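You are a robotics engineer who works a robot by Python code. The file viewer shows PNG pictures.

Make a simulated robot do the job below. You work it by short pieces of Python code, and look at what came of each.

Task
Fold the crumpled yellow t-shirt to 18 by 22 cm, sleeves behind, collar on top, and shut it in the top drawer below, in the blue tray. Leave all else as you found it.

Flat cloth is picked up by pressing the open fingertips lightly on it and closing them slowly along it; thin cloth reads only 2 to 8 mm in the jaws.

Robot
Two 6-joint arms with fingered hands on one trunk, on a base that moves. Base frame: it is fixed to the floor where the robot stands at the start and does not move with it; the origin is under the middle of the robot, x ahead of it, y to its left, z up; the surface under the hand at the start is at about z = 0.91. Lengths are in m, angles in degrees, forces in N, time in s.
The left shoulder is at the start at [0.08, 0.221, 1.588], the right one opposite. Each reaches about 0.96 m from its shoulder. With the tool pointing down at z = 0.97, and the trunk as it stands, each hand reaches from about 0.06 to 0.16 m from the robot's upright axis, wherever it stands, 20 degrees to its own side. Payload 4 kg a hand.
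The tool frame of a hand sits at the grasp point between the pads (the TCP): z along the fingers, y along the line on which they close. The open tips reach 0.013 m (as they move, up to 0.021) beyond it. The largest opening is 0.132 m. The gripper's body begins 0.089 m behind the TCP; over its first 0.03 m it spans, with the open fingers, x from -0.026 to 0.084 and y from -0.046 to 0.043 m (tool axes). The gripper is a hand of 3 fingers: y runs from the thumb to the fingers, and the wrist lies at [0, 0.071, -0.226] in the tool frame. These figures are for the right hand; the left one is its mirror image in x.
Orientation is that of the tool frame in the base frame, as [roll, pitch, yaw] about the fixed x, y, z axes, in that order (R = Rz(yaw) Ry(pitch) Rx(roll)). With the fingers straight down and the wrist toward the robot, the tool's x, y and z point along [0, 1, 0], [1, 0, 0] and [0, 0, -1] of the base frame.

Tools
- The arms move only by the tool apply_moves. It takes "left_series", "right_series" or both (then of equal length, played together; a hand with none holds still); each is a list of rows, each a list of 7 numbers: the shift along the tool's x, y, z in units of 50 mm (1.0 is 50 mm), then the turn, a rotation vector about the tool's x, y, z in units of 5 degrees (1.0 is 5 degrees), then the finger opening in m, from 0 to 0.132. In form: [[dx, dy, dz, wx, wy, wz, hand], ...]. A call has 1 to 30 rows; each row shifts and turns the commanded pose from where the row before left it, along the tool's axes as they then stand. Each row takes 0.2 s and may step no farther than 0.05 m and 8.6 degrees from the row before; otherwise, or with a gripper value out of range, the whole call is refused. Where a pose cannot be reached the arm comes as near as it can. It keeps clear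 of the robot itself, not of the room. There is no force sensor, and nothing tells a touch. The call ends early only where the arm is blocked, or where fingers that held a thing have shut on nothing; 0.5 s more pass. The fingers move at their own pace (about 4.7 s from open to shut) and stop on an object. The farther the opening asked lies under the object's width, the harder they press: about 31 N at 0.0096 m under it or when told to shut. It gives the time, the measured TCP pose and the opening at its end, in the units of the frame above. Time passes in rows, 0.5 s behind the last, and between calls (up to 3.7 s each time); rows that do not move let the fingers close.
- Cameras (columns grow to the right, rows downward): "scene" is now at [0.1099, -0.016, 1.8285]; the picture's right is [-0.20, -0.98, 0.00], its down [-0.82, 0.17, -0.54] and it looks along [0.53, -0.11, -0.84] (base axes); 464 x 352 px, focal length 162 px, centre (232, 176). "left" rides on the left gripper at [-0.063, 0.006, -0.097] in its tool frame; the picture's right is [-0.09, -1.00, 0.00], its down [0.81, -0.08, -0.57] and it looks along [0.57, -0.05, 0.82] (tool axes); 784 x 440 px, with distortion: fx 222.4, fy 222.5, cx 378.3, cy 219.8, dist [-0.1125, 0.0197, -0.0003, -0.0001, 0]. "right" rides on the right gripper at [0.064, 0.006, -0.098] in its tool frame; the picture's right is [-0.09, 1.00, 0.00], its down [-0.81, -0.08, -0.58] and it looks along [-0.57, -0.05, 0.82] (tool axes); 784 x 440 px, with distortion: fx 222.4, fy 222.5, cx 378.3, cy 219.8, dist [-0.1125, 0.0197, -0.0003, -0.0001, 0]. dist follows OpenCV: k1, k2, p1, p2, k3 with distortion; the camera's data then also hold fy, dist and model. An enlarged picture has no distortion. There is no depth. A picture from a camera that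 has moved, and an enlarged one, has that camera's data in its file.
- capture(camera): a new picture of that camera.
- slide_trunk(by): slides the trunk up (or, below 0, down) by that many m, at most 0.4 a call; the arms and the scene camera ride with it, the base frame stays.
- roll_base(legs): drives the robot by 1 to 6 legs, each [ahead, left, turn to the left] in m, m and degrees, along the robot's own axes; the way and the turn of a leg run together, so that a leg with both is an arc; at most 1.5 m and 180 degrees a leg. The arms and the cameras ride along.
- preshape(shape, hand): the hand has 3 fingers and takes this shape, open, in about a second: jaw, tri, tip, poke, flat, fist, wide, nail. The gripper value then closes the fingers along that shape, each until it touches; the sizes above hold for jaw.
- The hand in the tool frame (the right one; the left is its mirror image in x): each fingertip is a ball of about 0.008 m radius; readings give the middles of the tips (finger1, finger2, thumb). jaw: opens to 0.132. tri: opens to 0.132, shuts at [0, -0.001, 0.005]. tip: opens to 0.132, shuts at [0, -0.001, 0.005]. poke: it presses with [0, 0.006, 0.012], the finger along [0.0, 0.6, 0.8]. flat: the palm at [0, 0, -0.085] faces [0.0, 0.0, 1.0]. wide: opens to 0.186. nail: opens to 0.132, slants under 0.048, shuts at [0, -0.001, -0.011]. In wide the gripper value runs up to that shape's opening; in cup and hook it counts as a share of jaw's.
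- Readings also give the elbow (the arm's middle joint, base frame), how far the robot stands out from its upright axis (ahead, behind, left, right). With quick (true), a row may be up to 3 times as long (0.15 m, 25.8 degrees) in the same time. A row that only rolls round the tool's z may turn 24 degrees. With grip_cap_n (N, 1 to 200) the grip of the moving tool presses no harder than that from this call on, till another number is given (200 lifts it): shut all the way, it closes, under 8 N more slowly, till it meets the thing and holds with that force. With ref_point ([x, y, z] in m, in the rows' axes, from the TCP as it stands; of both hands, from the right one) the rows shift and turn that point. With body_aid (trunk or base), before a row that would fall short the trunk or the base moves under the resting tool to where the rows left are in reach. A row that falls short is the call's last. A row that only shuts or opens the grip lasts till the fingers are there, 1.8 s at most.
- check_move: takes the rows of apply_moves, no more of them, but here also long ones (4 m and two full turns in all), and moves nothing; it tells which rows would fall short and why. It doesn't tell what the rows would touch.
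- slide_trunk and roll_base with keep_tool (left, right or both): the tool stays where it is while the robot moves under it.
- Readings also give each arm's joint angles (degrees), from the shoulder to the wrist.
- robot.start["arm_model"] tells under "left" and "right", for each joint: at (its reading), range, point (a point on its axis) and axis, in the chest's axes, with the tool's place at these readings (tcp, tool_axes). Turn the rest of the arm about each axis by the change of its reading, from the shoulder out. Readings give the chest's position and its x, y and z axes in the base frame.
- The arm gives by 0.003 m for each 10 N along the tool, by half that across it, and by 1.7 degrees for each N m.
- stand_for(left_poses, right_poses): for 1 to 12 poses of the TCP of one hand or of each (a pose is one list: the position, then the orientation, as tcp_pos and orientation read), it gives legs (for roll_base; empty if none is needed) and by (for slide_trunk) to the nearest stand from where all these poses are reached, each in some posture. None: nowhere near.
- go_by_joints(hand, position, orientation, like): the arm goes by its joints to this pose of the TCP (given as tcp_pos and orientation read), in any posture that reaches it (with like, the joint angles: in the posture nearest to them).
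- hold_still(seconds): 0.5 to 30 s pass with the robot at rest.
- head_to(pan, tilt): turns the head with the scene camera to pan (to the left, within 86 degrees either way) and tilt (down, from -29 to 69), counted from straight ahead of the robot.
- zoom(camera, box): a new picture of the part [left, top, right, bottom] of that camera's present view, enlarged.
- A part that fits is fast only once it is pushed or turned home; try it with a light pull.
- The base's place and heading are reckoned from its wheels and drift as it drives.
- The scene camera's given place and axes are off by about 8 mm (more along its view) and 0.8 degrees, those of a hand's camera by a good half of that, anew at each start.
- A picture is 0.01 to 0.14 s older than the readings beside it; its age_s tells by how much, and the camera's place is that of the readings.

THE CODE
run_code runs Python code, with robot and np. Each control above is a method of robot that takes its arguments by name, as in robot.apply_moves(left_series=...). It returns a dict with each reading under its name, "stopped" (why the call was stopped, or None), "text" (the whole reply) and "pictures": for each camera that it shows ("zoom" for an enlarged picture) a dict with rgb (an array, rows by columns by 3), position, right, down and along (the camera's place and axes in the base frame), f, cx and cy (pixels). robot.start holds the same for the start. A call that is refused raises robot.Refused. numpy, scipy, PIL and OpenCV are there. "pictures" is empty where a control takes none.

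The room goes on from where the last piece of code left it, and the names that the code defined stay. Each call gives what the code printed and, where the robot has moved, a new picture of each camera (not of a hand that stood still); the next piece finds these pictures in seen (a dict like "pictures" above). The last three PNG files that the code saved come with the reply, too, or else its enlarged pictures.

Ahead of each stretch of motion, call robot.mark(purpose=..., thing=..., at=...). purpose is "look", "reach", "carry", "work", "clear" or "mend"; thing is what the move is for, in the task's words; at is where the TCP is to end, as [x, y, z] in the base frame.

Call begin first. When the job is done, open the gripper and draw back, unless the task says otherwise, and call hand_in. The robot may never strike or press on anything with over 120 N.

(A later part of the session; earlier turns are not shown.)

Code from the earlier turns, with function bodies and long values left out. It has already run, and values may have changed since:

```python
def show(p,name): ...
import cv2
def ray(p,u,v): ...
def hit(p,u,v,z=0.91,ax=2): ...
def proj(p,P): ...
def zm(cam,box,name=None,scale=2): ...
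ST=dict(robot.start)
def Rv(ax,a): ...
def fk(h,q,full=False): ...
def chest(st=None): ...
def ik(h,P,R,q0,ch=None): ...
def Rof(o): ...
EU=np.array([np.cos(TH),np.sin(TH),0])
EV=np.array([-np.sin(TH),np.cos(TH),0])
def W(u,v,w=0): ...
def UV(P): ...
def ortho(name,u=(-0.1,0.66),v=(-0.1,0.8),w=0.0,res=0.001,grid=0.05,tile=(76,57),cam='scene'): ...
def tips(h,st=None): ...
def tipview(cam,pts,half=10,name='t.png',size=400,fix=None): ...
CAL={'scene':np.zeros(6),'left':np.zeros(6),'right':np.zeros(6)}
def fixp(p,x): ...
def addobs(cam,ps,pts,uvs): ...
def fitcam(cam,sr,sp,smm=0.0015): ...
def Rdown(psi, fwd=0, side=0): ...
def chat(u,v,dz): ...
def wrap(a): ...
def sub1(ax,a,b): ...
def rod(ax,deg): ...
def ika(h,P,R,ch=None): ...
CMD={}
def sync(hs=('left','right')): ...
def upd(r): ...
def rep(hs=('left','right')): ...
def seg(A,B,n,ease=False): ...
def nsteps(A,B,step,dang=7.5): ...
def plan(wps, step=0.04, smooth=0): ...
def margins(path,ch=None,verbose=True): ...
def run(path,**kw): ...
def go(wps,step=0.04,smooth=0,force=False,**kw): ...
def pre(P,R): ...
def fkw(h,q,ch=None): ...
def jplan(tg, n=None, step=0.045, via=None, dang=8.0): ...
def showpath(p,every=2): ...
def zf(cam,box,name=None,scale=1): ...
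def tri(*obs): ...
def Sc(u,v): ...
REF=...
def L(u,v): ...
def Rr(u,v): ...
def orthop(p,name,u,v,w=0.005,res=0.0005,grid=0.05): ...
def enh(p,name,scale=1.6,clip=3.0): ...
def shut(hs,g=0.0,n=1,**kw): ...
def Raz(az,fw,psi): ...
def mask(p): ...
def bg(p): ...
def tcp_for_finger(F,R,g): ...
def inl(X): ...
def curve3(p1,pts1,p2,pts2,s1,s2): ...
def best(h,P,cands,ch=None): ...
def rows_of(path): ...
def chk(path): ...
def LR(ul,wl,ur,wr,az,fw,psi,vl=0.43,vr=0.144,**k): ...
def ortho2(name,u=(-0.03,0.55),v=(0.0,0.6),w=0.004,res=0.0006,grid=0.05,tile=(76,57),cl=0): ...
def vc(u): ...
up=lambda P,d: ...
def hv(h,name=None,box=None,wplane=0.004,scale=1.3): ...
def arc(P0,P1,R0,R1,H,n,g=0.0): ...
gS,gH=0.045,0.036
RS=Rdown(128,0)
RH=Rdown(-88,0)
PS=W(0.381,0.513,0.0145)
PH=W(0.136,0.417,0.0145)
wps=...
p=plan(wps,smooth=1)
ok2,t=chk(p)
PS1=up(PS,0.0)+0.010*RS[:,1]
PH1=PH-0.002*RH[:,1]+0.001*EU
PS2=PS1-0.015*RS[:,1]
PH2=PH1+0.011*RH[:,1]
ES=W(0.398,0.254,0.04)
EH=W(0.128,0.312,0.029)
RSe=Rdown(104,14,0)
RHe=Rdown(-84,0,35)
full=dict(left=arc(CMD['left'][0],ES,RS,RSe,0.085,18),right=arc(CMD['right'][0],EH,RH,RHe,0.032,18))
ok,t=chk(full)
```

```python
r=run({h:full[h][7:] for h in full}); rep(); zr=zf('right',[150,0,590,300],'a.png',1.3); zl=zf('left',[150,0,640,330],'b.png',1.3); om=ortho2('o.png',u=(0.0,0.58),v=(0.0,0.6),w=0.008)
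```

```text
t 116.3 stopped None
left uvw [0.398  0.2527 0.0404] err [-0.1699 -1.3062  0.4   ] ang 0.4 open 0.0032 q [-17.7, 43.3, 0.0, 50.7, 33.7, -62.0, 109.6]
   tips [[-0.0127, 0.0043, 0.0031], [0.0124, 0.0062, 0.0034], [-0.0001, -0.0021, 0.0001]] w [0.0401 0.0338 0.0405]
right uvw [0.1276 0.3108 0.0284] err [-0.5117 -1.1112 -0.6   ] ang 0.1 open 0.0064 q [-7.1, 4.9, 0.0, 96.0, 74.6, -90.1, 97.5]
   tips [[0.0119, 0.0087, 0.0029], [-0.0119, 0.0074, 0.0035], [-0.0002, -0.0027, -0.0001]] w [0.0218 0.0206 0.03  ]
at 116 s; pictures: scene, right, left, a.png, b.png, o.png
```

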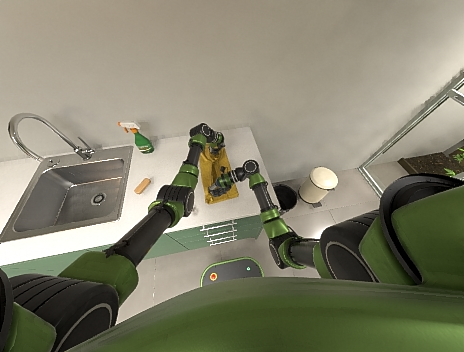

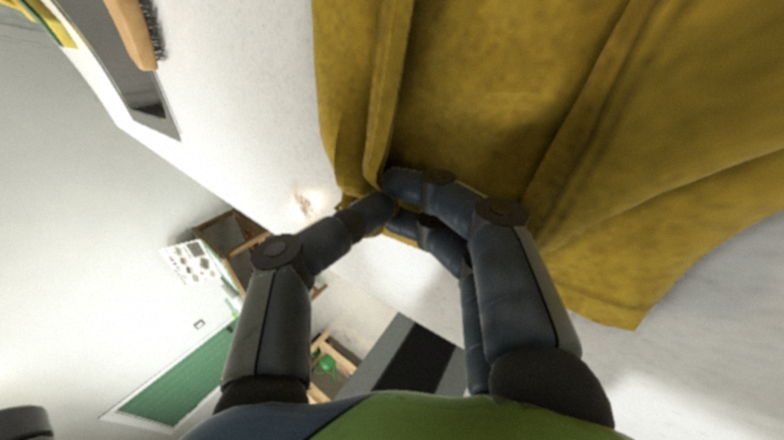

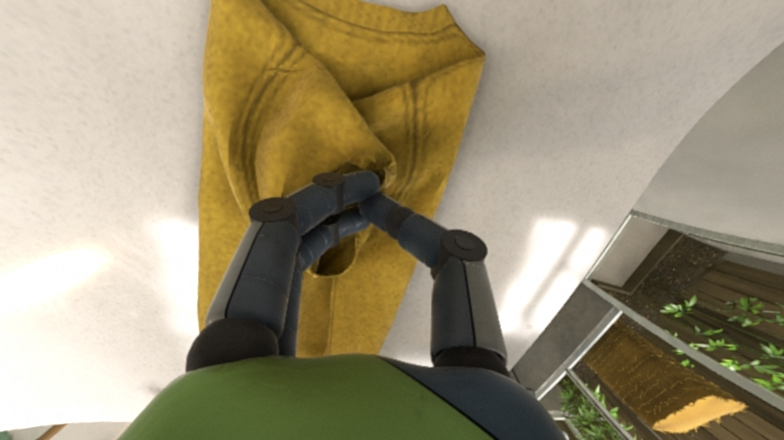

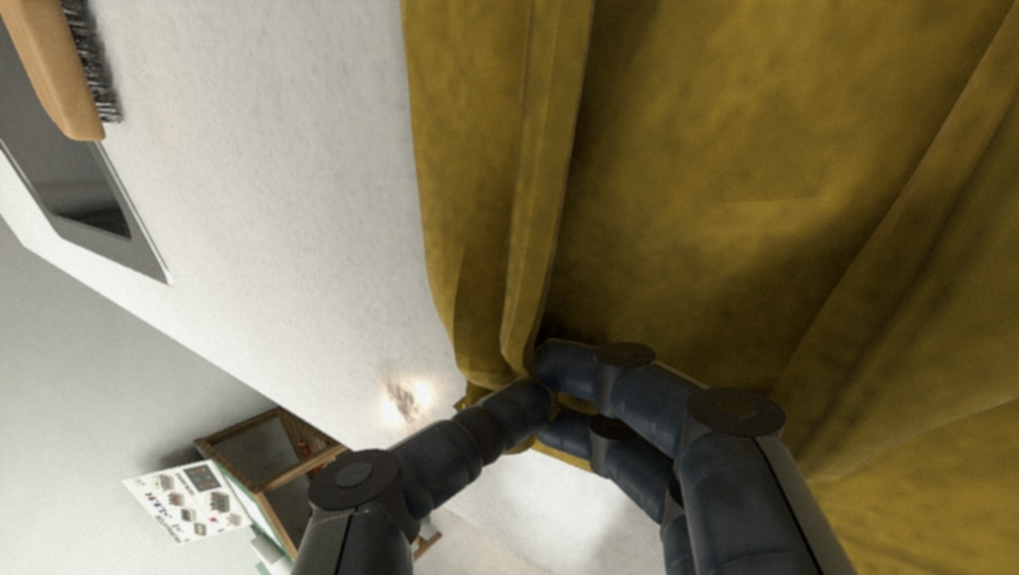

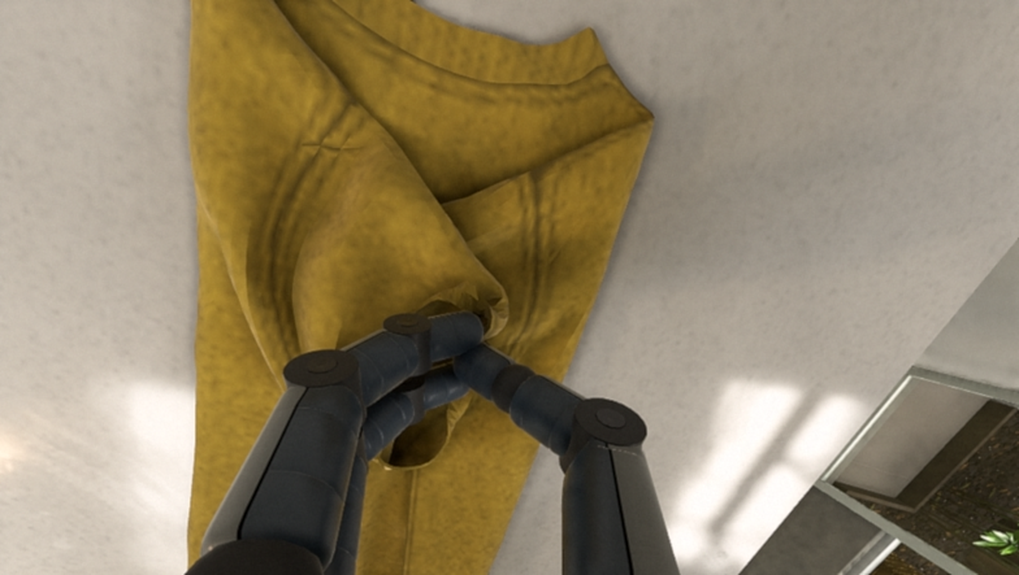

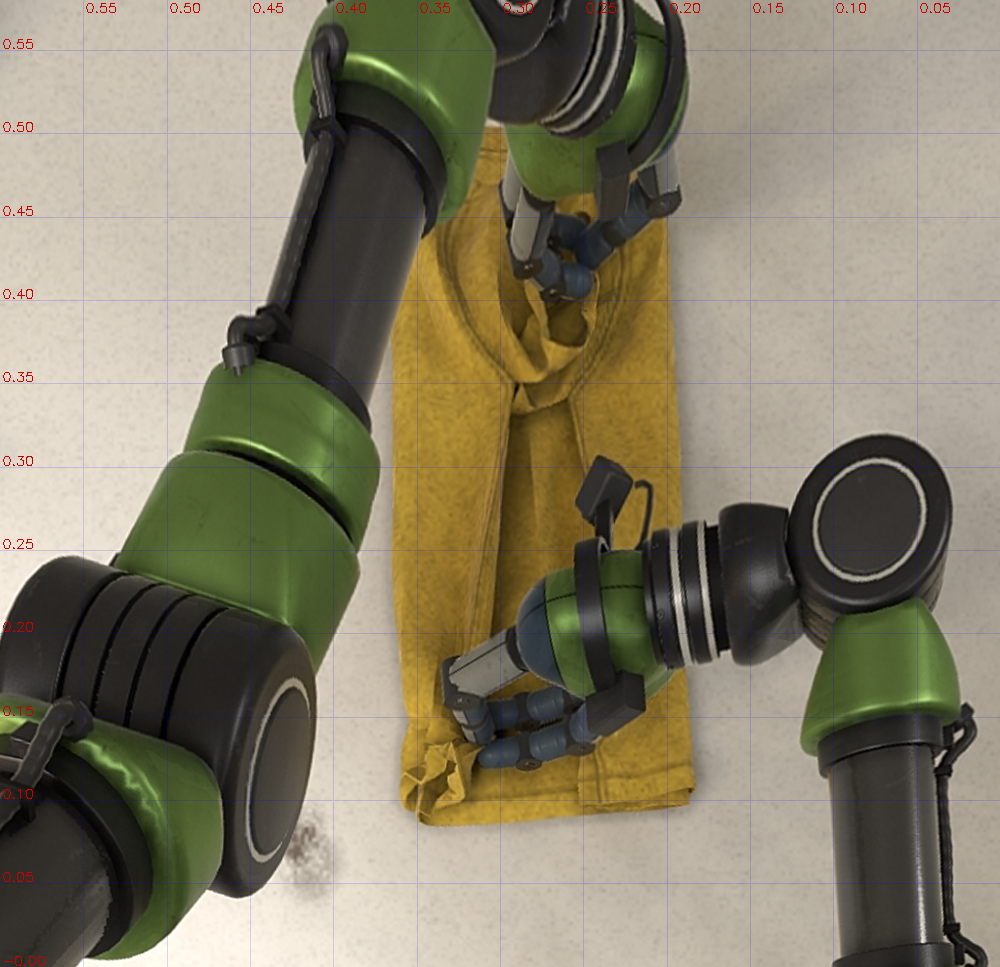

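```python
fl=fixp(robot.capture(camera='left')['pictures']['left'],CAL['left'])
for uv in [(210,0),(203,70),(203,140),(198,220),(198,320),(485,55),(470,115),(445,195),(415,270),(383,350),(445,5)]:
    print(uv,UV(hit(fl,*uv,0.918)))
z=zf('scene',[200,185,232,210]); enh(z,'a.png',2,1.5)
```

```text
(210, 0) [0.4776 0.3755 0.008 ]
(203, 70) [0.4402 0.3747 0.008 ]
(203, 140) [0.3983 0.3696 0.008 ]
(198, 220) [0.3389 0.3693 0.008 ]
(198, 320) [0.2334 0.3691 0.008 ]
(485, 55) [0.5068 0.2114 0.008 ]
(470, 115) [0.4693 0.2054 0.008 ]
(445, 195) [0.4122 0.1988 0.008 ]
(415, 270) [0.3447 0.1953 0.008 ]
(383, 350) [0.243  0.1879 0.008 ]
(445, 5) [0.5217 0.2469 0.008 ]
at 116 s; pictures: a.png
```

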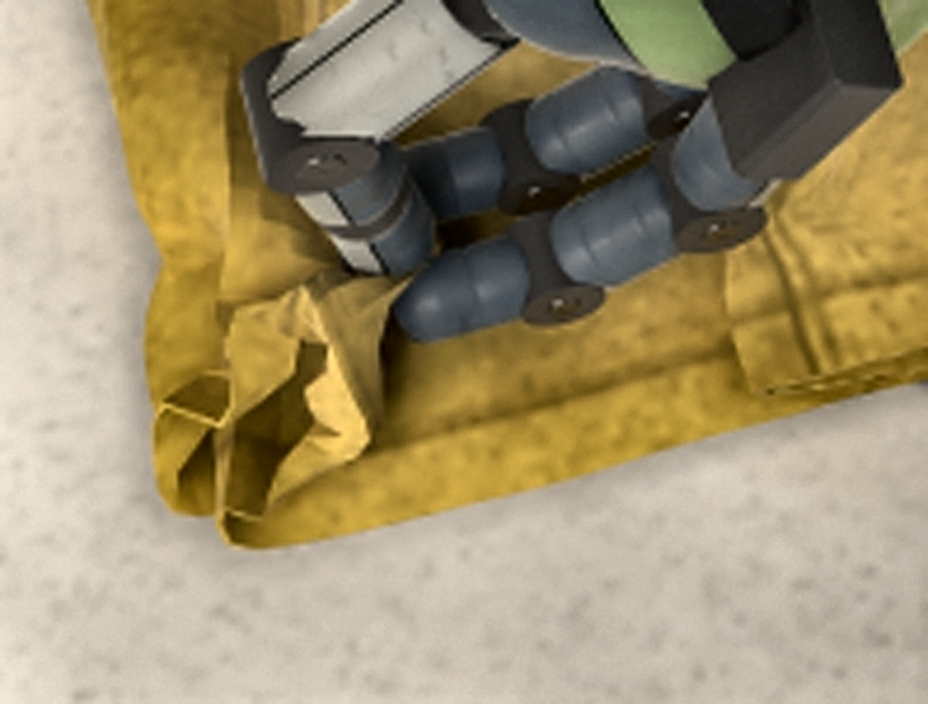

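```python
r=go([dict(left=(W(0.398,0.259,0.035),None,0),right=(W(0.124,0.300,0.028),Rdown(-84,0,38),0),step=0.006)])
robot.mark(purpose='clear',thing='yellow t-shirt',at=[float(x) for x in W(0.4,0.36,0.12)])
(Pr,Rr_),(Pl,Rl_)=CMD['right'],CMD['left']
Pl1=Pl-0.007*Rl_[:,1]; Pr1=Pr+0.004*Rr_[:,1]+[0,0,0.001]
r=go([dict(right=(Pr1,None,0.022),left=(Pl1,None,0.02),n=4),dict(left=(Pl1+[0,0,0.04]-0.004*EV,None,0.026),right=(Pr1+[0,0,0.024]-0.026*EV,None,0.028),step=0.012),dict(left=(W(0.39,0.43,0.11),Rdown(130,15),0.036),right=(W(0.2,0.13,0.10),Rdown(-115,8,10),0.036),step=0.04)],smooth=1)
om=ortho2('o.png',u=(0.0,0.58),v=(0.0,0.6),w=0.008)
```

```text
left 3 margins 46 46 46 | max dq 0 end q [-17.  44.   0.  48.  34. -61. 108.]
right 3 margins 25 24 24 | max dq 1 end q [ -5.   4.   0.  95.  78. -91.  95.]
t 117.2 stopped None
left uvw [0.398  0.2574 0.0356] err [-0.1926 -1.5788  0.6   ] ang 0.4 open 0.0032 q [-17.3, 43.0, 0.0, 50.4, 34.1, -61.8, 108.8]
   tips [[-0.0127, 0.0043, 0.0031], [0.0124, 0.0062, 0.0034], [-0.0001, -0.0021, 0.0001]] w [0.0353 0.029  0.0357]
right uvw [0.1235 0.2993 0.0274] err [-0.5793 -0.595  -0.6   ] ang 0.2 open 0.0064 q [-4.6, 3.9, 0.0, 95.5, 77.8, -91.6, 95.4]
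   tips [[0.0119, 0.0087, 0.0029], [-0.0119, 0.0074, 0.0035], [-0.0002, -0.0027, -0.0001]] w [0.0205 0.0194 0.0291]
left 14 margins 45 45 44 45 46 48 49 49 48 47 46 45 45 42 | max dq 6 end q [ -3.  33.   0.  80.  29. -70. 130.]
right 14 margins 23 23 23 23 22 21 20 18 20 21 21 21 21 21 | max dq 6 end q [  6.  11.   0. 111.  48. -94. 124.]
t 120.6 stopped None
left uvw [0.3901 0.4297 0.1103] err [ 0.0892 -0.2783  0.3   ] ang 0.3 open 0.0338 q [-3.0, 32.0, 0.0, 81.0, 29.3, -70.6, 129.9]
   tips [[-0.0114, 0.0248, 0.0057], [0.0112, 0.0261, 0.0056], [0.0003, -0.027, 0.0047]] w [0.1028 0.0983 0.1103]
right uvw [0.2009 0.1294 0.0996] err [ 0.8069 -0.6822 -0.4   ] ang 0.4 open 0.0338 q [6.1, 11.0, 0.0, 111.2, 47.7, -94.8, 123.9]
   tips [[0.0122, 0.0259, 0.0063], [-0.0121, 0.0259, 0.0048], [-0.0005, -0.0268, 0.0045]] w [0.0886 0.0889 0.1008]
at 121 s; pictures: scene, right, left, o.png
```

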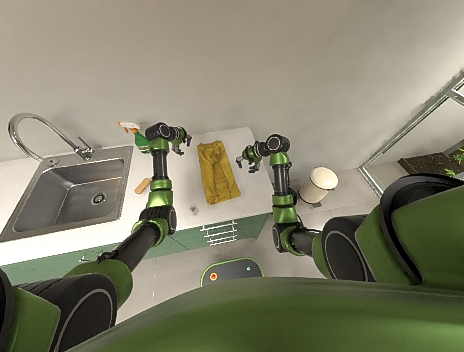

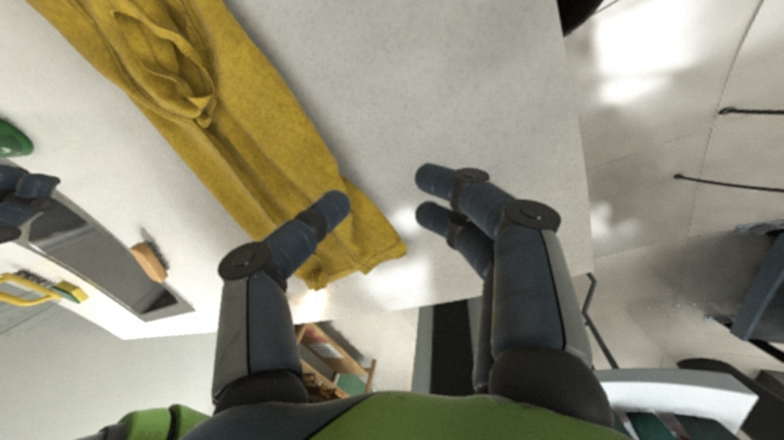

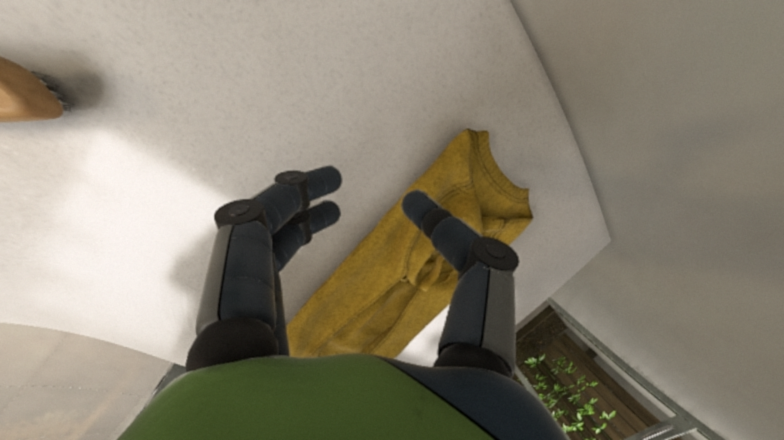

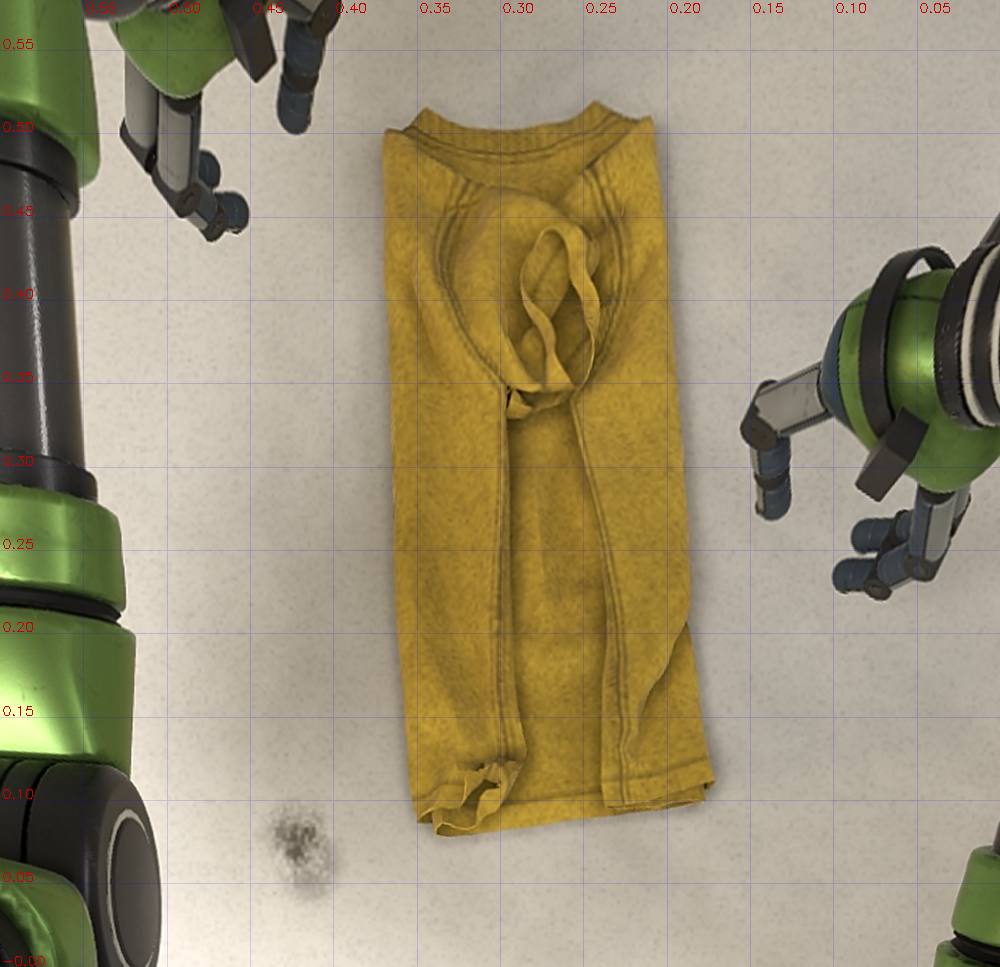

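```python
c,C=chest(); print(UV(c))
for du,dz in ((0.05,0),(0.07,0),(0.05,-0.06),(0.07,-0.04)):
    ch=(c+du*EU+[0,0,dz],C); print('du',du,'dz',dz)
    print('  start',[(h,psi,fw,int(ika(h,W(0.508,v,0.017),Rdown(s*psi,fw),ch)[0][1])) for h,v,s in (('right',0.237,-1),('left',0.342,1)) for psi,fw in ((150,0),(157,0),(157,6))])
    print('  mid  ',[(psi,fw,int(ika('right',W(0.3,0.225,0.15),Rdown(-psi,fw),ch)[0][1])) for psi,fw in ((150,0),(150,20),(140,20))])
    print('  end  ',[(h,psi,fw,sd,int(ika(h,W(0.1,v,0.04),Rdown(s*psi,fw,-s*sd),ch)[0][1])) for h,v,s in (('right',0.212,-1),('left',0.317,1)) for psi,fw,sd in ((135,20,0),(140,30,15),(150,35,25),(135,40,15),(160,35,35))])
```

```text
[-0.3522  0.2954  0.5174]
du 0.05 dz 0
  start [('right', 150, 0, -20), ('right', 157, 0, -18), ('right', 157, 6, 11), ('left', 150, 0, -21), ('left', 157, 0, -19), ('left', 157, 6, 10)]
  mid   [(150, 0, 4), (150, 20, 8), (140, 20, 19)]
  end   [('right', 135, 20, 0, 14), ('right', 140, 30, 15, 16), ('right', 150, 35, 25, 20), ('right', 135, 40, 15, 19), ('right', 160, 35, 35, 24), ('left', 135, 20, 0, 5), ('left', 140, 30, 15, 9), ('left', 150, 35, 25, 5), ('left', 135, 40, 15, 16), ('left', 160, 35, 35, 25)]
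du 0.07 dz 0
  start [('right', 150, 0, -2), ('right', 157, 0, 9), ('right', 157, 6, 8), ('left', 150, 0, -3), ('left', 157, 0, 8), ('left', 157, 6, 6)]
  mid   [(150, 0, 3), (150, 20, 7), (140, 20, 18)]
  end   [('right', 135, 20, 0, 12), ('right', 140, 30, 15, 15), ('right', 150, 35, 25, 19), ('right', 135, 40, 15, 18), ('right', 160, 35, 35, 22), ('left', 135, 20, 0, 2), ('left', 140, 30, 15, 2), ('left', 150, 35, 25, -1), ('left', 135, 40, 15, -1), ('left', 160, 35, 35, 23)]
du 0.05 dz -0.06
  start [('right', 150, 0, 17), ('right', 157, 0, 8), ('right', 157, 6, 7), ('left', 150, 0, 15), ('left', 157, 0, 7), ('left', 157, 6, 5)]
  mid   [(150, 0, 3), (150, 20, 7), (140, 20, 17)]
  end   [('right', 135, 20, 0, 6), ('right', 140, 30, 15, 7), ('right', 150, 35, 25, 10), ('right', 135, 40, 15, 9), ('right', 160, 35, 35, 13), ('left', 135, 20, 0, 6), ('left', 140, 30, 15, 6), ('left', 150, 35, 25, -2), ('left', 135, 40, 15, 12), ('left', 160, 35, 35, -4)]
du 0.07 dz -0.04
  start [('right', 150, 0, 16), ('right', 157, 0, 6), ('right', 157, 6, 6), ('left', 150, 0, 15), ('left', 157, 0, 5), ('left', 157, 6, 5)]
  mid   [(150, 0, 2), (150, 20, 7), (140, 20, 17)]
  end   [('right', 135, 20, 0, 6), ('right', 140, 30, 15, 8), ('right', 150, 35, 25, 12), ('right', 135, 40, 15, 11), ('right', 160, 35, 35, 15), ('left', 135, 20, 0, 3), ('left', 140, 30, 15, 1), ('left', 150, 35, 25, -2), ('left', 135, 40, 15, 2), ('left', 160, 35, 35, -3)]
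at 121 s; pictures: none, as the robot has not moved
```

```python
robot.mark(purpose='reach',thing='shoulders of the yellow t-shirt',at=[float(x) for x in W(0.508,0.342,0.017)])
r=upd(robot.roll_base(legs=[[0.072,0,0]])); sync(); rep(); print(UV(ST['chest position']),ST['robot x, y, heading'])
om=ortho2('o.png',u=(-0.03,0.58),v=(0.0,0.6),w=0.008)
full_=fixp(robot.capture(camera='scene')['pictures']['scene'],CAL['scene']); c_=proj(full_,W(*REF['stain']))[0]
zs=zf('scene',[c_[0]-20,c_[1]-15,c_[0]+20,c_[1]+15]); g_=cv2.GaussianBlur(cv2.cvtColor(zs['rgb'],cv2.COLOR_RGB2GRAY),(0,0),2); q=proj(zs,W(*REF['stain']))[0]
sub=g_[int(q[1])-40:int(q[1])+40,int(q[0])-40:int(q[0])+40]; j,i=np.unravel_index(sub.argmin(),sub.shape); print('stain',UV(hit(zs,i+int(q[0])-40,j+int(q[1])-40,0.911)),REF['stain'])
```

```text
t 122.5 stopped None
left uvw [0.46   0.4291 0.1114] err [0. 0. 0.] ang 0.0 open 0.0338 q [-3.1, 32.0, 0.0, 81.0, 29.1, -70.8, 129.8]
   tips [[-0.0114, 0.0248, 0.0057], [0.0112, 0.0261, 0.0056], [0.0003, -0.027, 0.0047]] w [0.104  0.0994 0.1114]
right uvw [0.2704 0.1293 0.1004] err [0. 0. 0.] ang 0.0 open 0.0338 q [6.1, 10.8, 0.0, 111.4, 47.7, -94.9, 123.9]
   tips [[0.0122, 0.0259, 0.0063], [-0.0121, 0.0259, 0.0048], [-0.0005, -0.0268, 0.0045]] w [0.0894 0.0897 0.1016]
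[-0.2825  0.2946  0.5174] [0.2766, -0.0291, -6.0]
stain [0.0706 0.4237 0.001 ] [0.0713 0.4241 0.001 ]
at 123 s; pictures: scene, right, left, o.png
```

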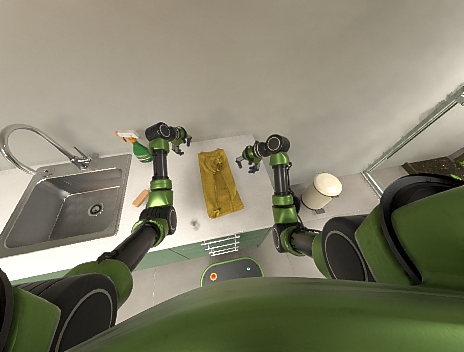

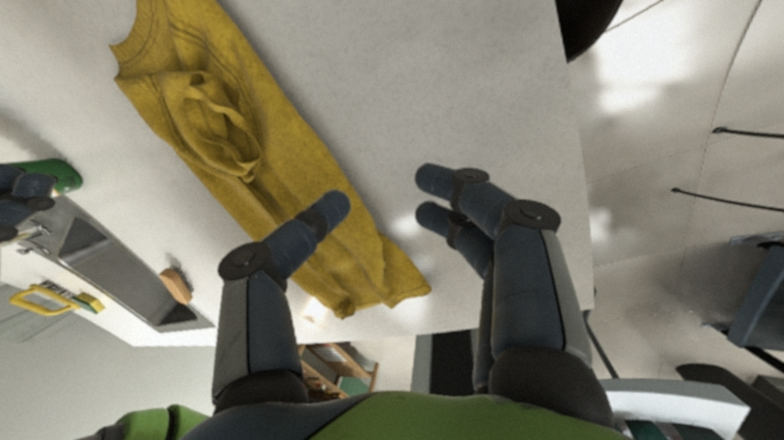

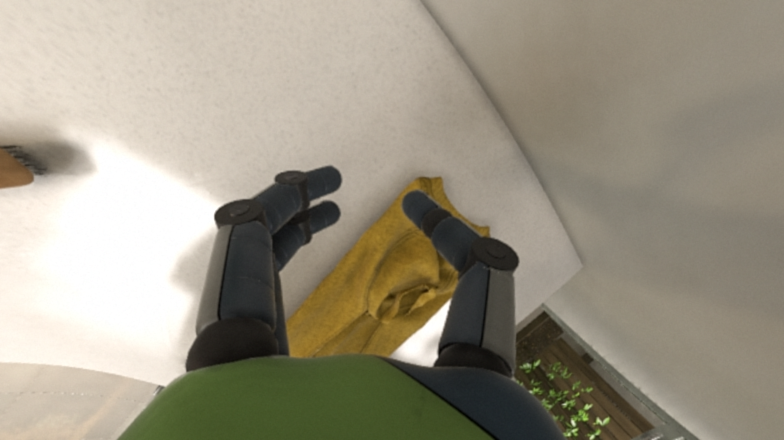

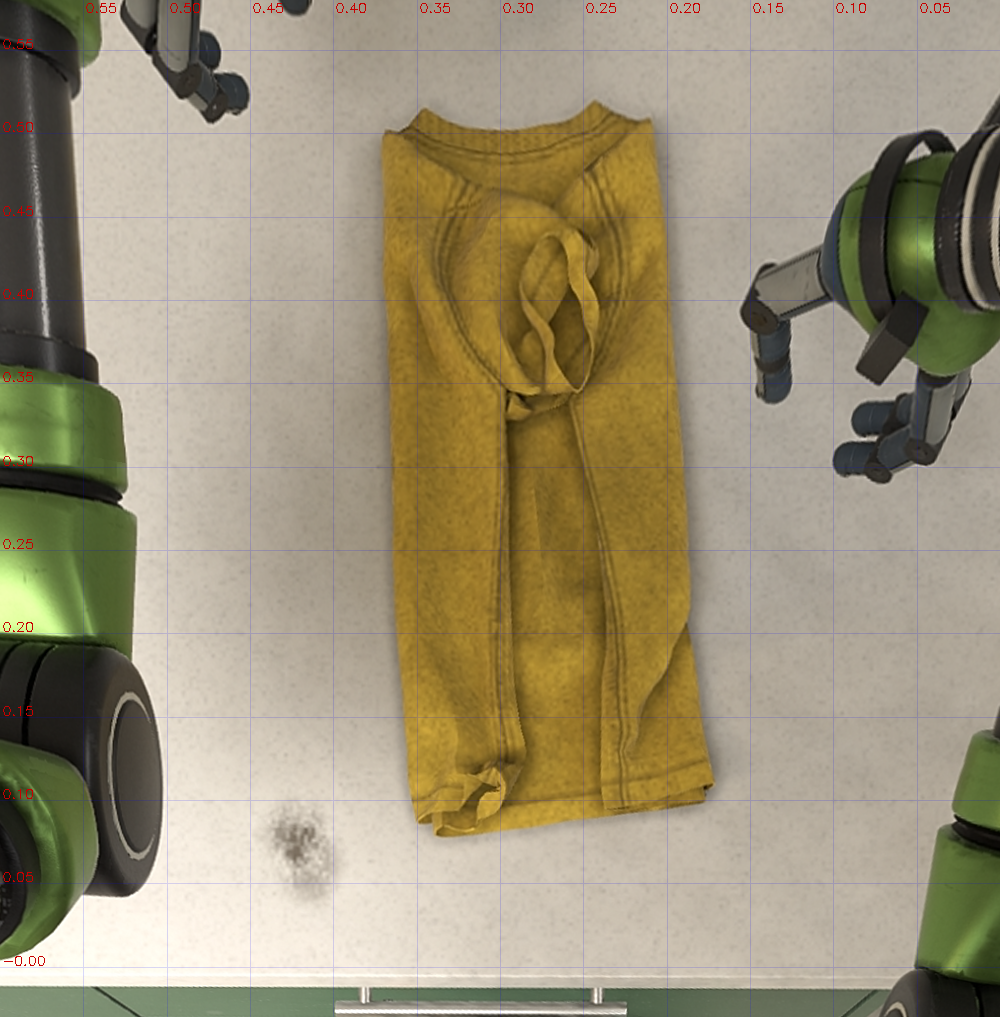

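```python
gC=0.046
RCr=Rdown(-156,1); RCl=Rdown(156,1)
PCr=W(0.508,0.236,0.0155); PCl=W(0.502,0.344,0.0155)
wps=[dict(right=(W(0.42,0.19,0.085),Rdown(-140,6),gC),left=(W(0.48,0.39,0.085),Rdown(143,9),gC)),dict(right=(up(PCr,0.045),Rdown(-154,3),gC),left=(up(PCl,0.045),Rdown(154,3),gC)),dict(right=(up(PCr,0.02),RCr,gC),left=(up(PCl,0.02),RCl,gC),step=0.015)]
p=plan(wps,smooth=1); ok=margins(p); ok2,t=chk(p); print(ok2,t)
if ok and ok2:
    r=run(p); rep(); zr=hv('right','a.png'); zl=hv('left','b.png')
```

```text
left 10 margins 39 36 32 29 25 20 15 9 8 8 | max dq 7 end q [-12.  51.   0.  36.  10. -48. 164.]
right 10 margins 25 30 34 31 26 21 16 10 10 9 | max dq 12 end q [-12.  53.   0.  32.  11. -46. 163.]
True every row is in reach
left fingertips at the last pose, as now bent (base frame): [[1.052, -0.042, 0.938], [1.039, -0.062, 0.938], [1.091, -0.079, 0.94]]
right fingertips at the last pose, as now bent (base frame): [[1.041, -0.192, 0.939], [1.033, -0.169, 0.94], [1.088, -0.165, 0.941]]
t 125.9 stopped None
left uvw [0.5029 0.3436 0.0348] err [ 0.8922 -0.5422 -0.7   ] ang 0.2 open 0.0453 q [-12.6, 49.2, 0.0, 40.6, 9.0, -49.7, 165.3]
   tips [[-0.0119, 0.0309, 0.005], [0.0122, 0.0309, 0.0056], [0.0001, -0.032, 0.0043]] w [0.0295 0.0287 0.0309]
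right uvw [0.5087 0.2353 0.035 ] err [ 0.6142 -0.8067 -0.5   ] ang 0.1 open 0.0443 q [-11.8, 50.5, 0.0, 38.1, 10.4, -48.6, 163.3]
   tips [[0.0115, 0.0309, 0.0062], [-0.0122, 0.0313, 0.0049], [-0.0002, -0.0317, 0.0053]] w [0.0284 0.0295 0.0302]
at 126 s; pictures: scene, right, left, a.png, b.png
```

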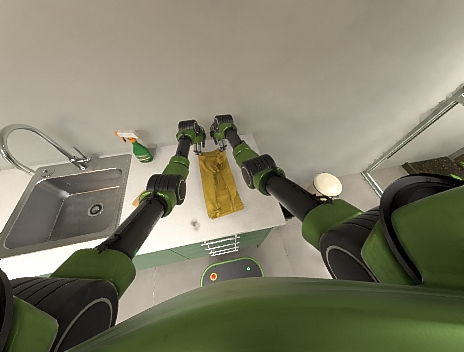

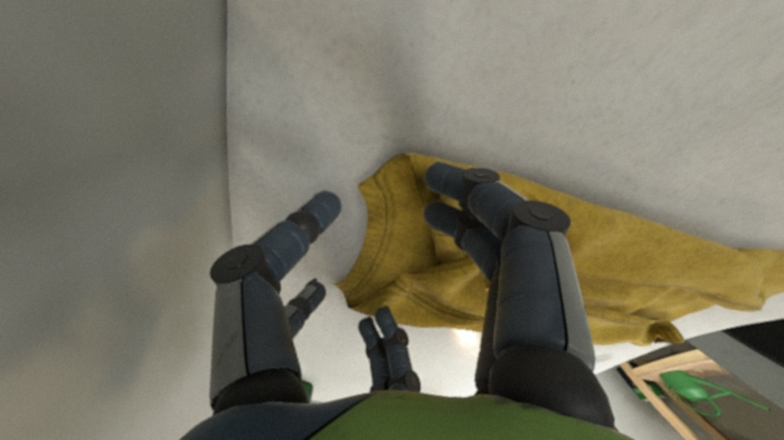

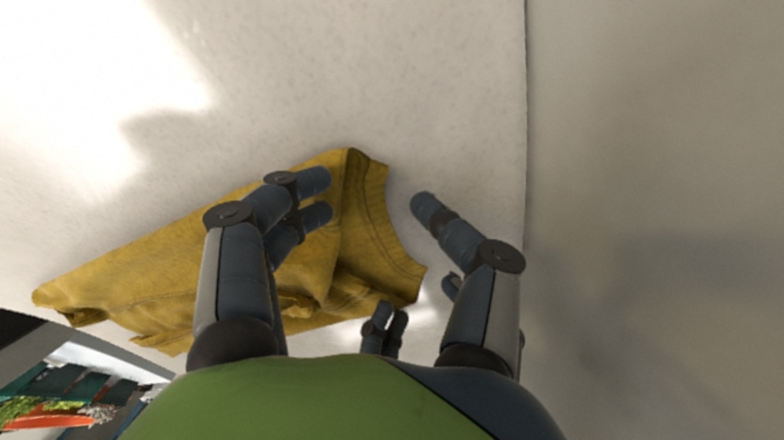

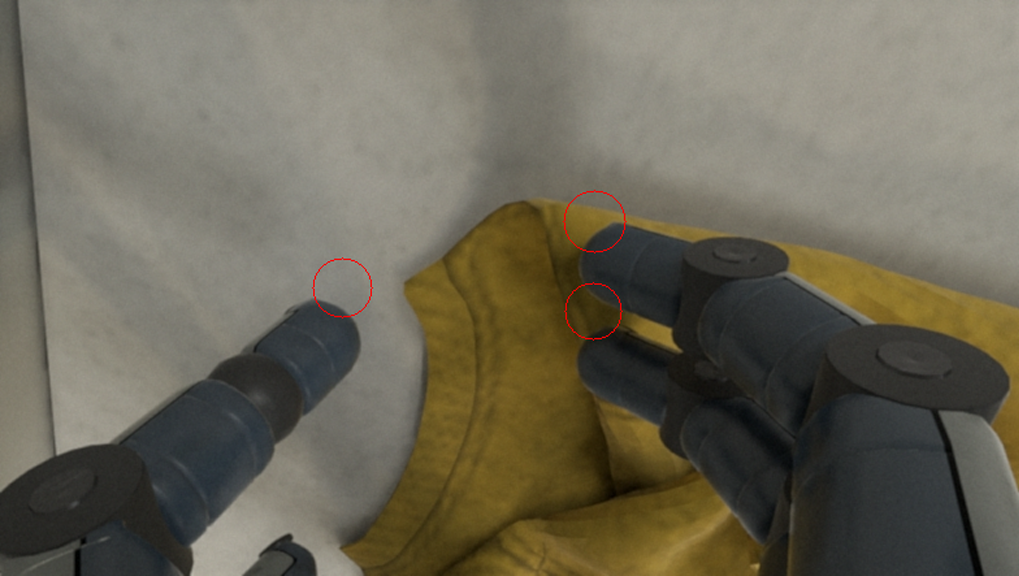

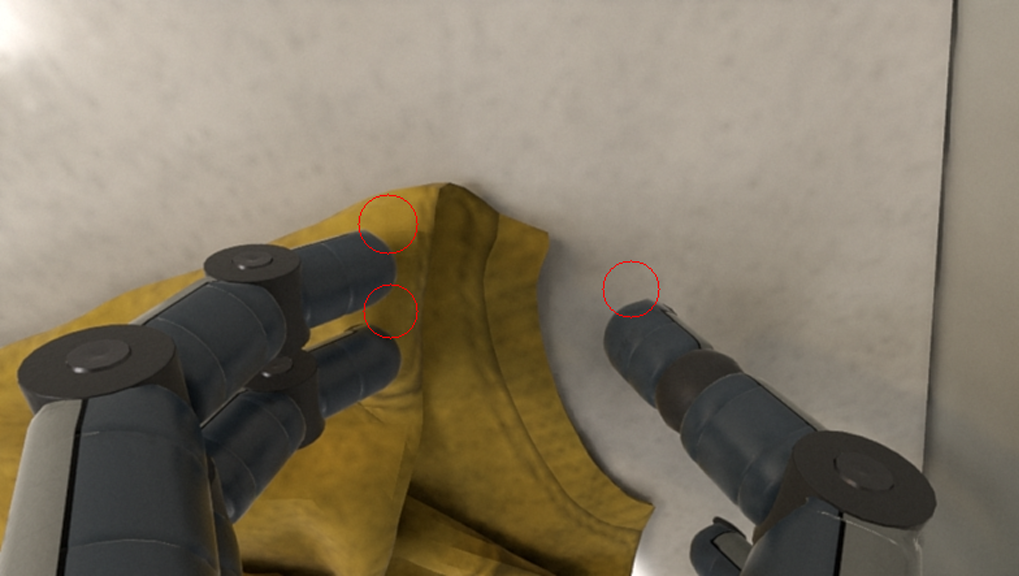

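```python
Pr1=PCr+0.003*RCr[:,1]+0.001*EV; Pl1=PCl+0.001*RCl[:,1]+0.003*EV
Pr2=Pr1+0.015*RCr[:,1]; Pl2=Pl1+0.015*RCl[:,1]
r=go([dict(right=(Pr1,RCr,gC),left=(Pl1,RCl,gC),step=0.007),dict(right=(Pr2,RCr,0.012),left=(Pl2,RCl,0.012),n=8)])
r=shut(['left','right'],0.0,1)
zr=hv('right','a.png'); zl=hv('left','b.png')
```

```text
left 11 margins 8 8 8 8 8 8 8 8 8 8 8 | max dq 2 end q [-12.  46.   0.  43.  10. -49. 164.]
right 11 margins 9 10 10 10 10 9 9 9 9 9 9 | max dq 2 end q [-12.  47.   0.  41.  11. -48. 163.]
t 132.8 stopped None
left uvw [0.4892 0.3526 0.0176] err [ 1.7328 -1.1256  2.3551] ang 0.2 open 0.011 q [-12.1, 45.3, 0.0, 44.9, 9.3, -50.0, 164.7]
   tips [[-0.0124, 0.0122, 0.0056], [0.0116, 0.0124, 0.0056], [0.0002, -0.0148, 0.0047]] w [0.0119 0.0117 0.0131]
right uvw [0.4927 0.2295 0.0176] err [ 1.1262 -0.3387  2.387 ] ang 0.2 open 0.0112 q [-11.6, 46.1, 0.0, 43.4, 10.5, -49.4, 163.2]
   tips [[0.0119, 0.0123, 0.0047], [-0.0119, 0.0133, 0.0048], [-0.0004, -0.0147, 0.0037]] w [0.0127 0.0125 0.0142]
t 134.6 stopped None
left uvw [0.4889 0.3532 0.0145] err [ 1.4328 -0.4256 -0.7449] ang 0.3 open 0.0 q [-12.1, 45.2, 0.0, 44.8, 9.4, -50.0, 164.6]
   tips [[-0.0121, -0.0054, 0.0009], [0.0118, -0.0074, 0.0001], [-0.0002, 0.0078, -0.0022]] w [0.0138 0.0144 0.0166]
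right uvw [0.4925 0.2289 0.0145] err [ 0.8262 -0.8387 -0.713 ] ang 0.1 open 0.0 q [-11.6, 46.0, 0.0, 43.3, 10.5, -49.3, 163.2]
   tips [[0.0117, -0.0055, 0.0008], [-0.0127, -0.0065, 0.0011], [0.0003, 0.0076, -0.0022]] w [0.0138 0.0134 0.0166]
at 135 s; pictures: scene, right, left, a.png, b.png
```

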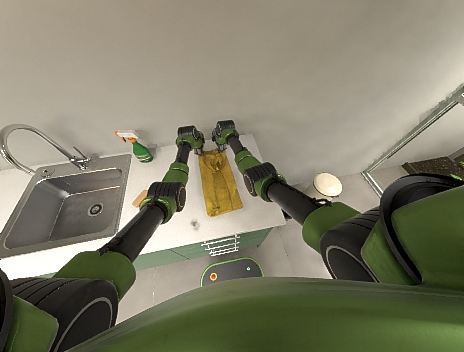

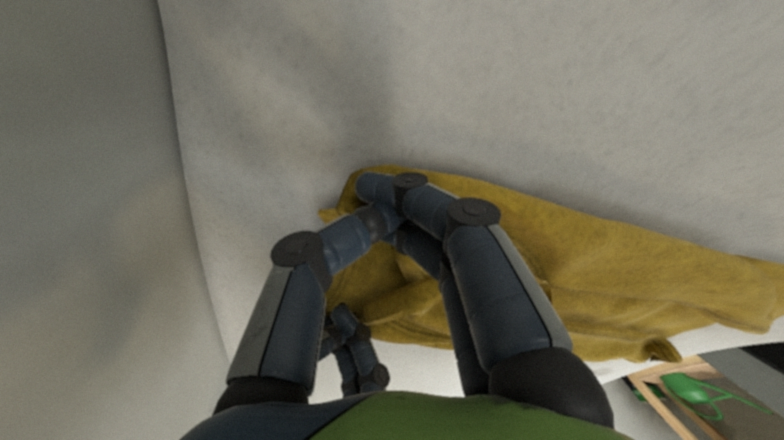

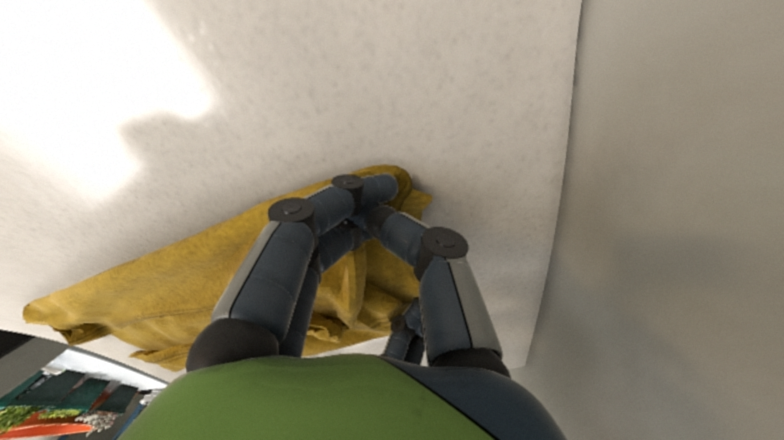

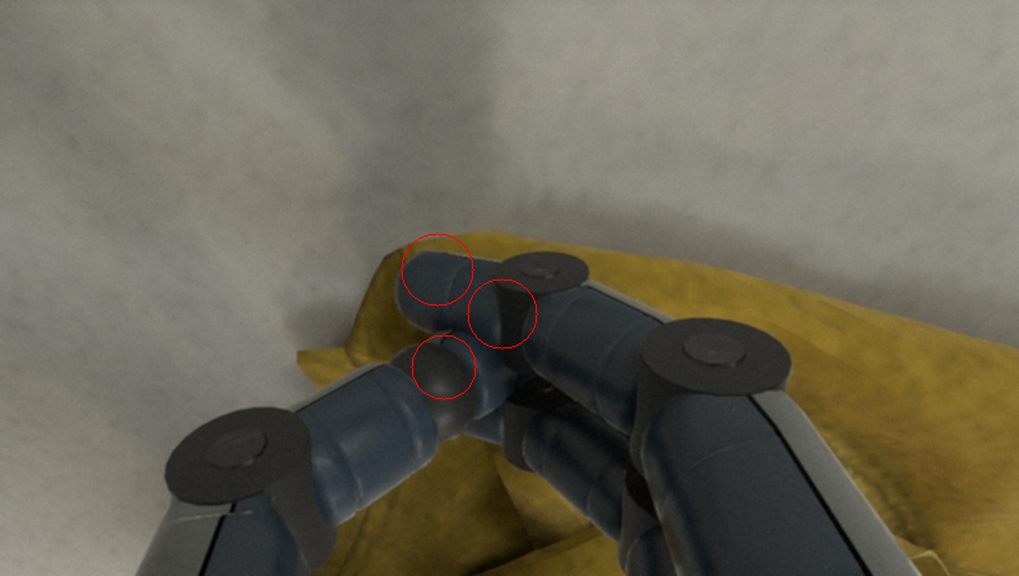

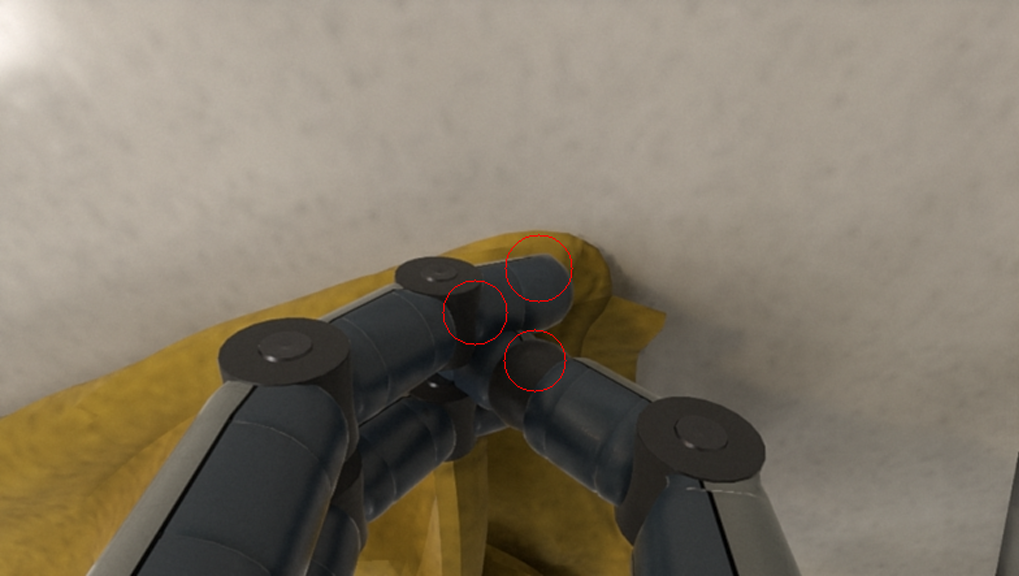

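```python
gC=0.044
RCr=Raz(24,-9,-180); RCl=Raz(-24,-9,180)
Fr=W(0.480,0.227,0.0135); Fl=W(0.474,0.355,0.0135)
def thumb_of(T,R,g): return T+R@np.array([0,-(g/2+0.0095),0.004])
Tr=tcp_for_finger(Fr,RCr,gC); Tl=tcp_for_finger(Fl,RCl,gC)
print(UV(Tr),UV(thumb_of(Tr,RCr,gC)),UV(Tl),UV(thumb_of(Tl,RCl,gC)))
wps=[dict(right=(up(CMD['right'][0],0.014),None,0.0),left=(up(CMD['left'][0],0.014),None,0.0),step=0.01),dict(right=(up(Tr,0.018),RCr,gC),left=(up(Tl,0.018),RCl,gC),n=7)]
p=plan(wps); ok=margins(p); ok2,t=chk(p); print(ok2,t)
```

```text
[0.5078 0.2394 0.0137] [0.5356 0.2518 0.0049] [0.5018 0.3426 0.0137] [0.5296 0.3302 0.0049]
left 9 margins 7 7 7 7 7 7 -3 -10 -17 | max dq 14 end q [-13.  64.   0.  12.   8. -46. 165.]
right 9 margins 9 8 8 8 8 9 -8 -15 -22 | max dq 11 end q [-13.  64.   0.  12.   8. -46. 164.]
False left hand would fall short: row 8 (row 8: the arm is stretched; short by 0.003 m and 1.0 degrees; the last pose is in reach with the trunk moved by -0.05 m; with body_aid the robot looks for a place from which the rows are in reach)
right hand would fall short: row 8, 9 (row 8: the arm is stretched; short by 0.003 m and 1.0 degrees; the last pose is in reach with the trunk moved by -0.1 m; with body_aid the robot looks for a place from which the rows are in reach)
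left fingertips at the last pose, as now bent (base frame): [[1.078, -0.059, 0.938], [1.067, -0.08, 0.939], [1.06, -0.063, 0.944]]
right fingertips at the last pose, as now bent (base frame): [[1.07, -0.179, 0.939], [1.063, -0.156, 0.939], [1.054, -0.172, 0.944]]
at 135 s; pictures: scene
```

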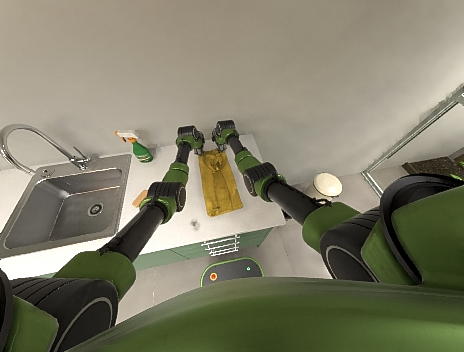

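```python
robot.mark(purpose='mend',thing='shoulders of the yellow t-shirt (grip anew after the missed pinch)',at=[float(x) for x in Tr])
wps=[dict(right=(up(CMD['right'][0],0.014),None,0.0),left=(up(CMD['left'][0],0.014),None,0.0),step=0.01),dict(right=(up(Tr,0.018),Raz(24,-1,-180),gC),left=(up(Tl,0.018),Raz(-24,-1,180),gC),n=6)]
r=go(wps)
r=upd(robot.slide_trunk(by=-0.06,keep_tool='both')); rep(); print(UV(ST['chest position']))
zr=hv('right','a.png'); zl=hv('left','b.png'); om=ortho2('o.png',u=(0.25,0.58),v=(0.14,0.44),w=0.004,res=0.0004)
```

```text
left 8 margins 7 7 7 7 7 7 7 7 | max dq 3 end q [-13.  53.   0.  33.  10. -48. 165.]
right 8 margins 9 8 8 8 8 9 9 9 | max dq 4 end q [-12.  56.   0.  28.  11. -45. 163.]
t 136.9 stopped None
left uvw [0.5032 0.342  0.0305] err [ 1.3507 -0.8024 -1.2454] ang 0.1 open 0.0453 q [-12.8, 52.0, 0.0, 35.0, 9.0, -48.7, 165.2]
   tips [[-0.0117, 0.0311, 0.0064], [0.0123, 0.0291, 0.0063], [0.0, -0.0315, 0.0038]] w [0.0247 0.0247 0.0261]
right uvw [0.5087 0.2394 0.0314] err [ 0.8772 -0.0809 -0.3454] ang 0.2 open 0.0458 q [-12.2, 54.0, 0.0, 31.2, 10.1, -47.2, 163.7]
   tips [[0.0116, 0.031, 0.0059], [-0.0123, 0.0313, 0.0065], [-0.0002, -0.0321, 0.0035]] w [0.0262 0.0255 0.0272]
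t 138.5 stopped None
left uvw [0.5027 0.3422 0.0314] err [ 0.8507 -0.5024 -0.3454] ang 0.2 open 0.0434 q [-12.7, 50.6, 0.0, 47.9, 7.8, -60.0, 167.3]
   tips [[-0.0113, 0.0299, 0.005], [0.0123, 0.0291, 0.0063], [0.0006, -0.0307, 0.0041]] w [0.027  0.0256 0.0268]
right uvw [0.5081 0.2393 0.0322] err [ 0.2772 -0.0809  0.4546] ang 0.1 open 0.0426 q [-12.2, 51.9, 0.0, 45.4, 8.6, -59.1, 166.1]
   tips [[0.0126, 0.03, 0.0064], [-0.0116, 0.0298, 0.0055], [0.0003, -0.0311, 0.004]] w [0.0264 0.0273 0.0276]
[-0.2792  0.2947  0.4575]
at 139 s; pictures: scene, right, left, a.png, b.png, o.png
```

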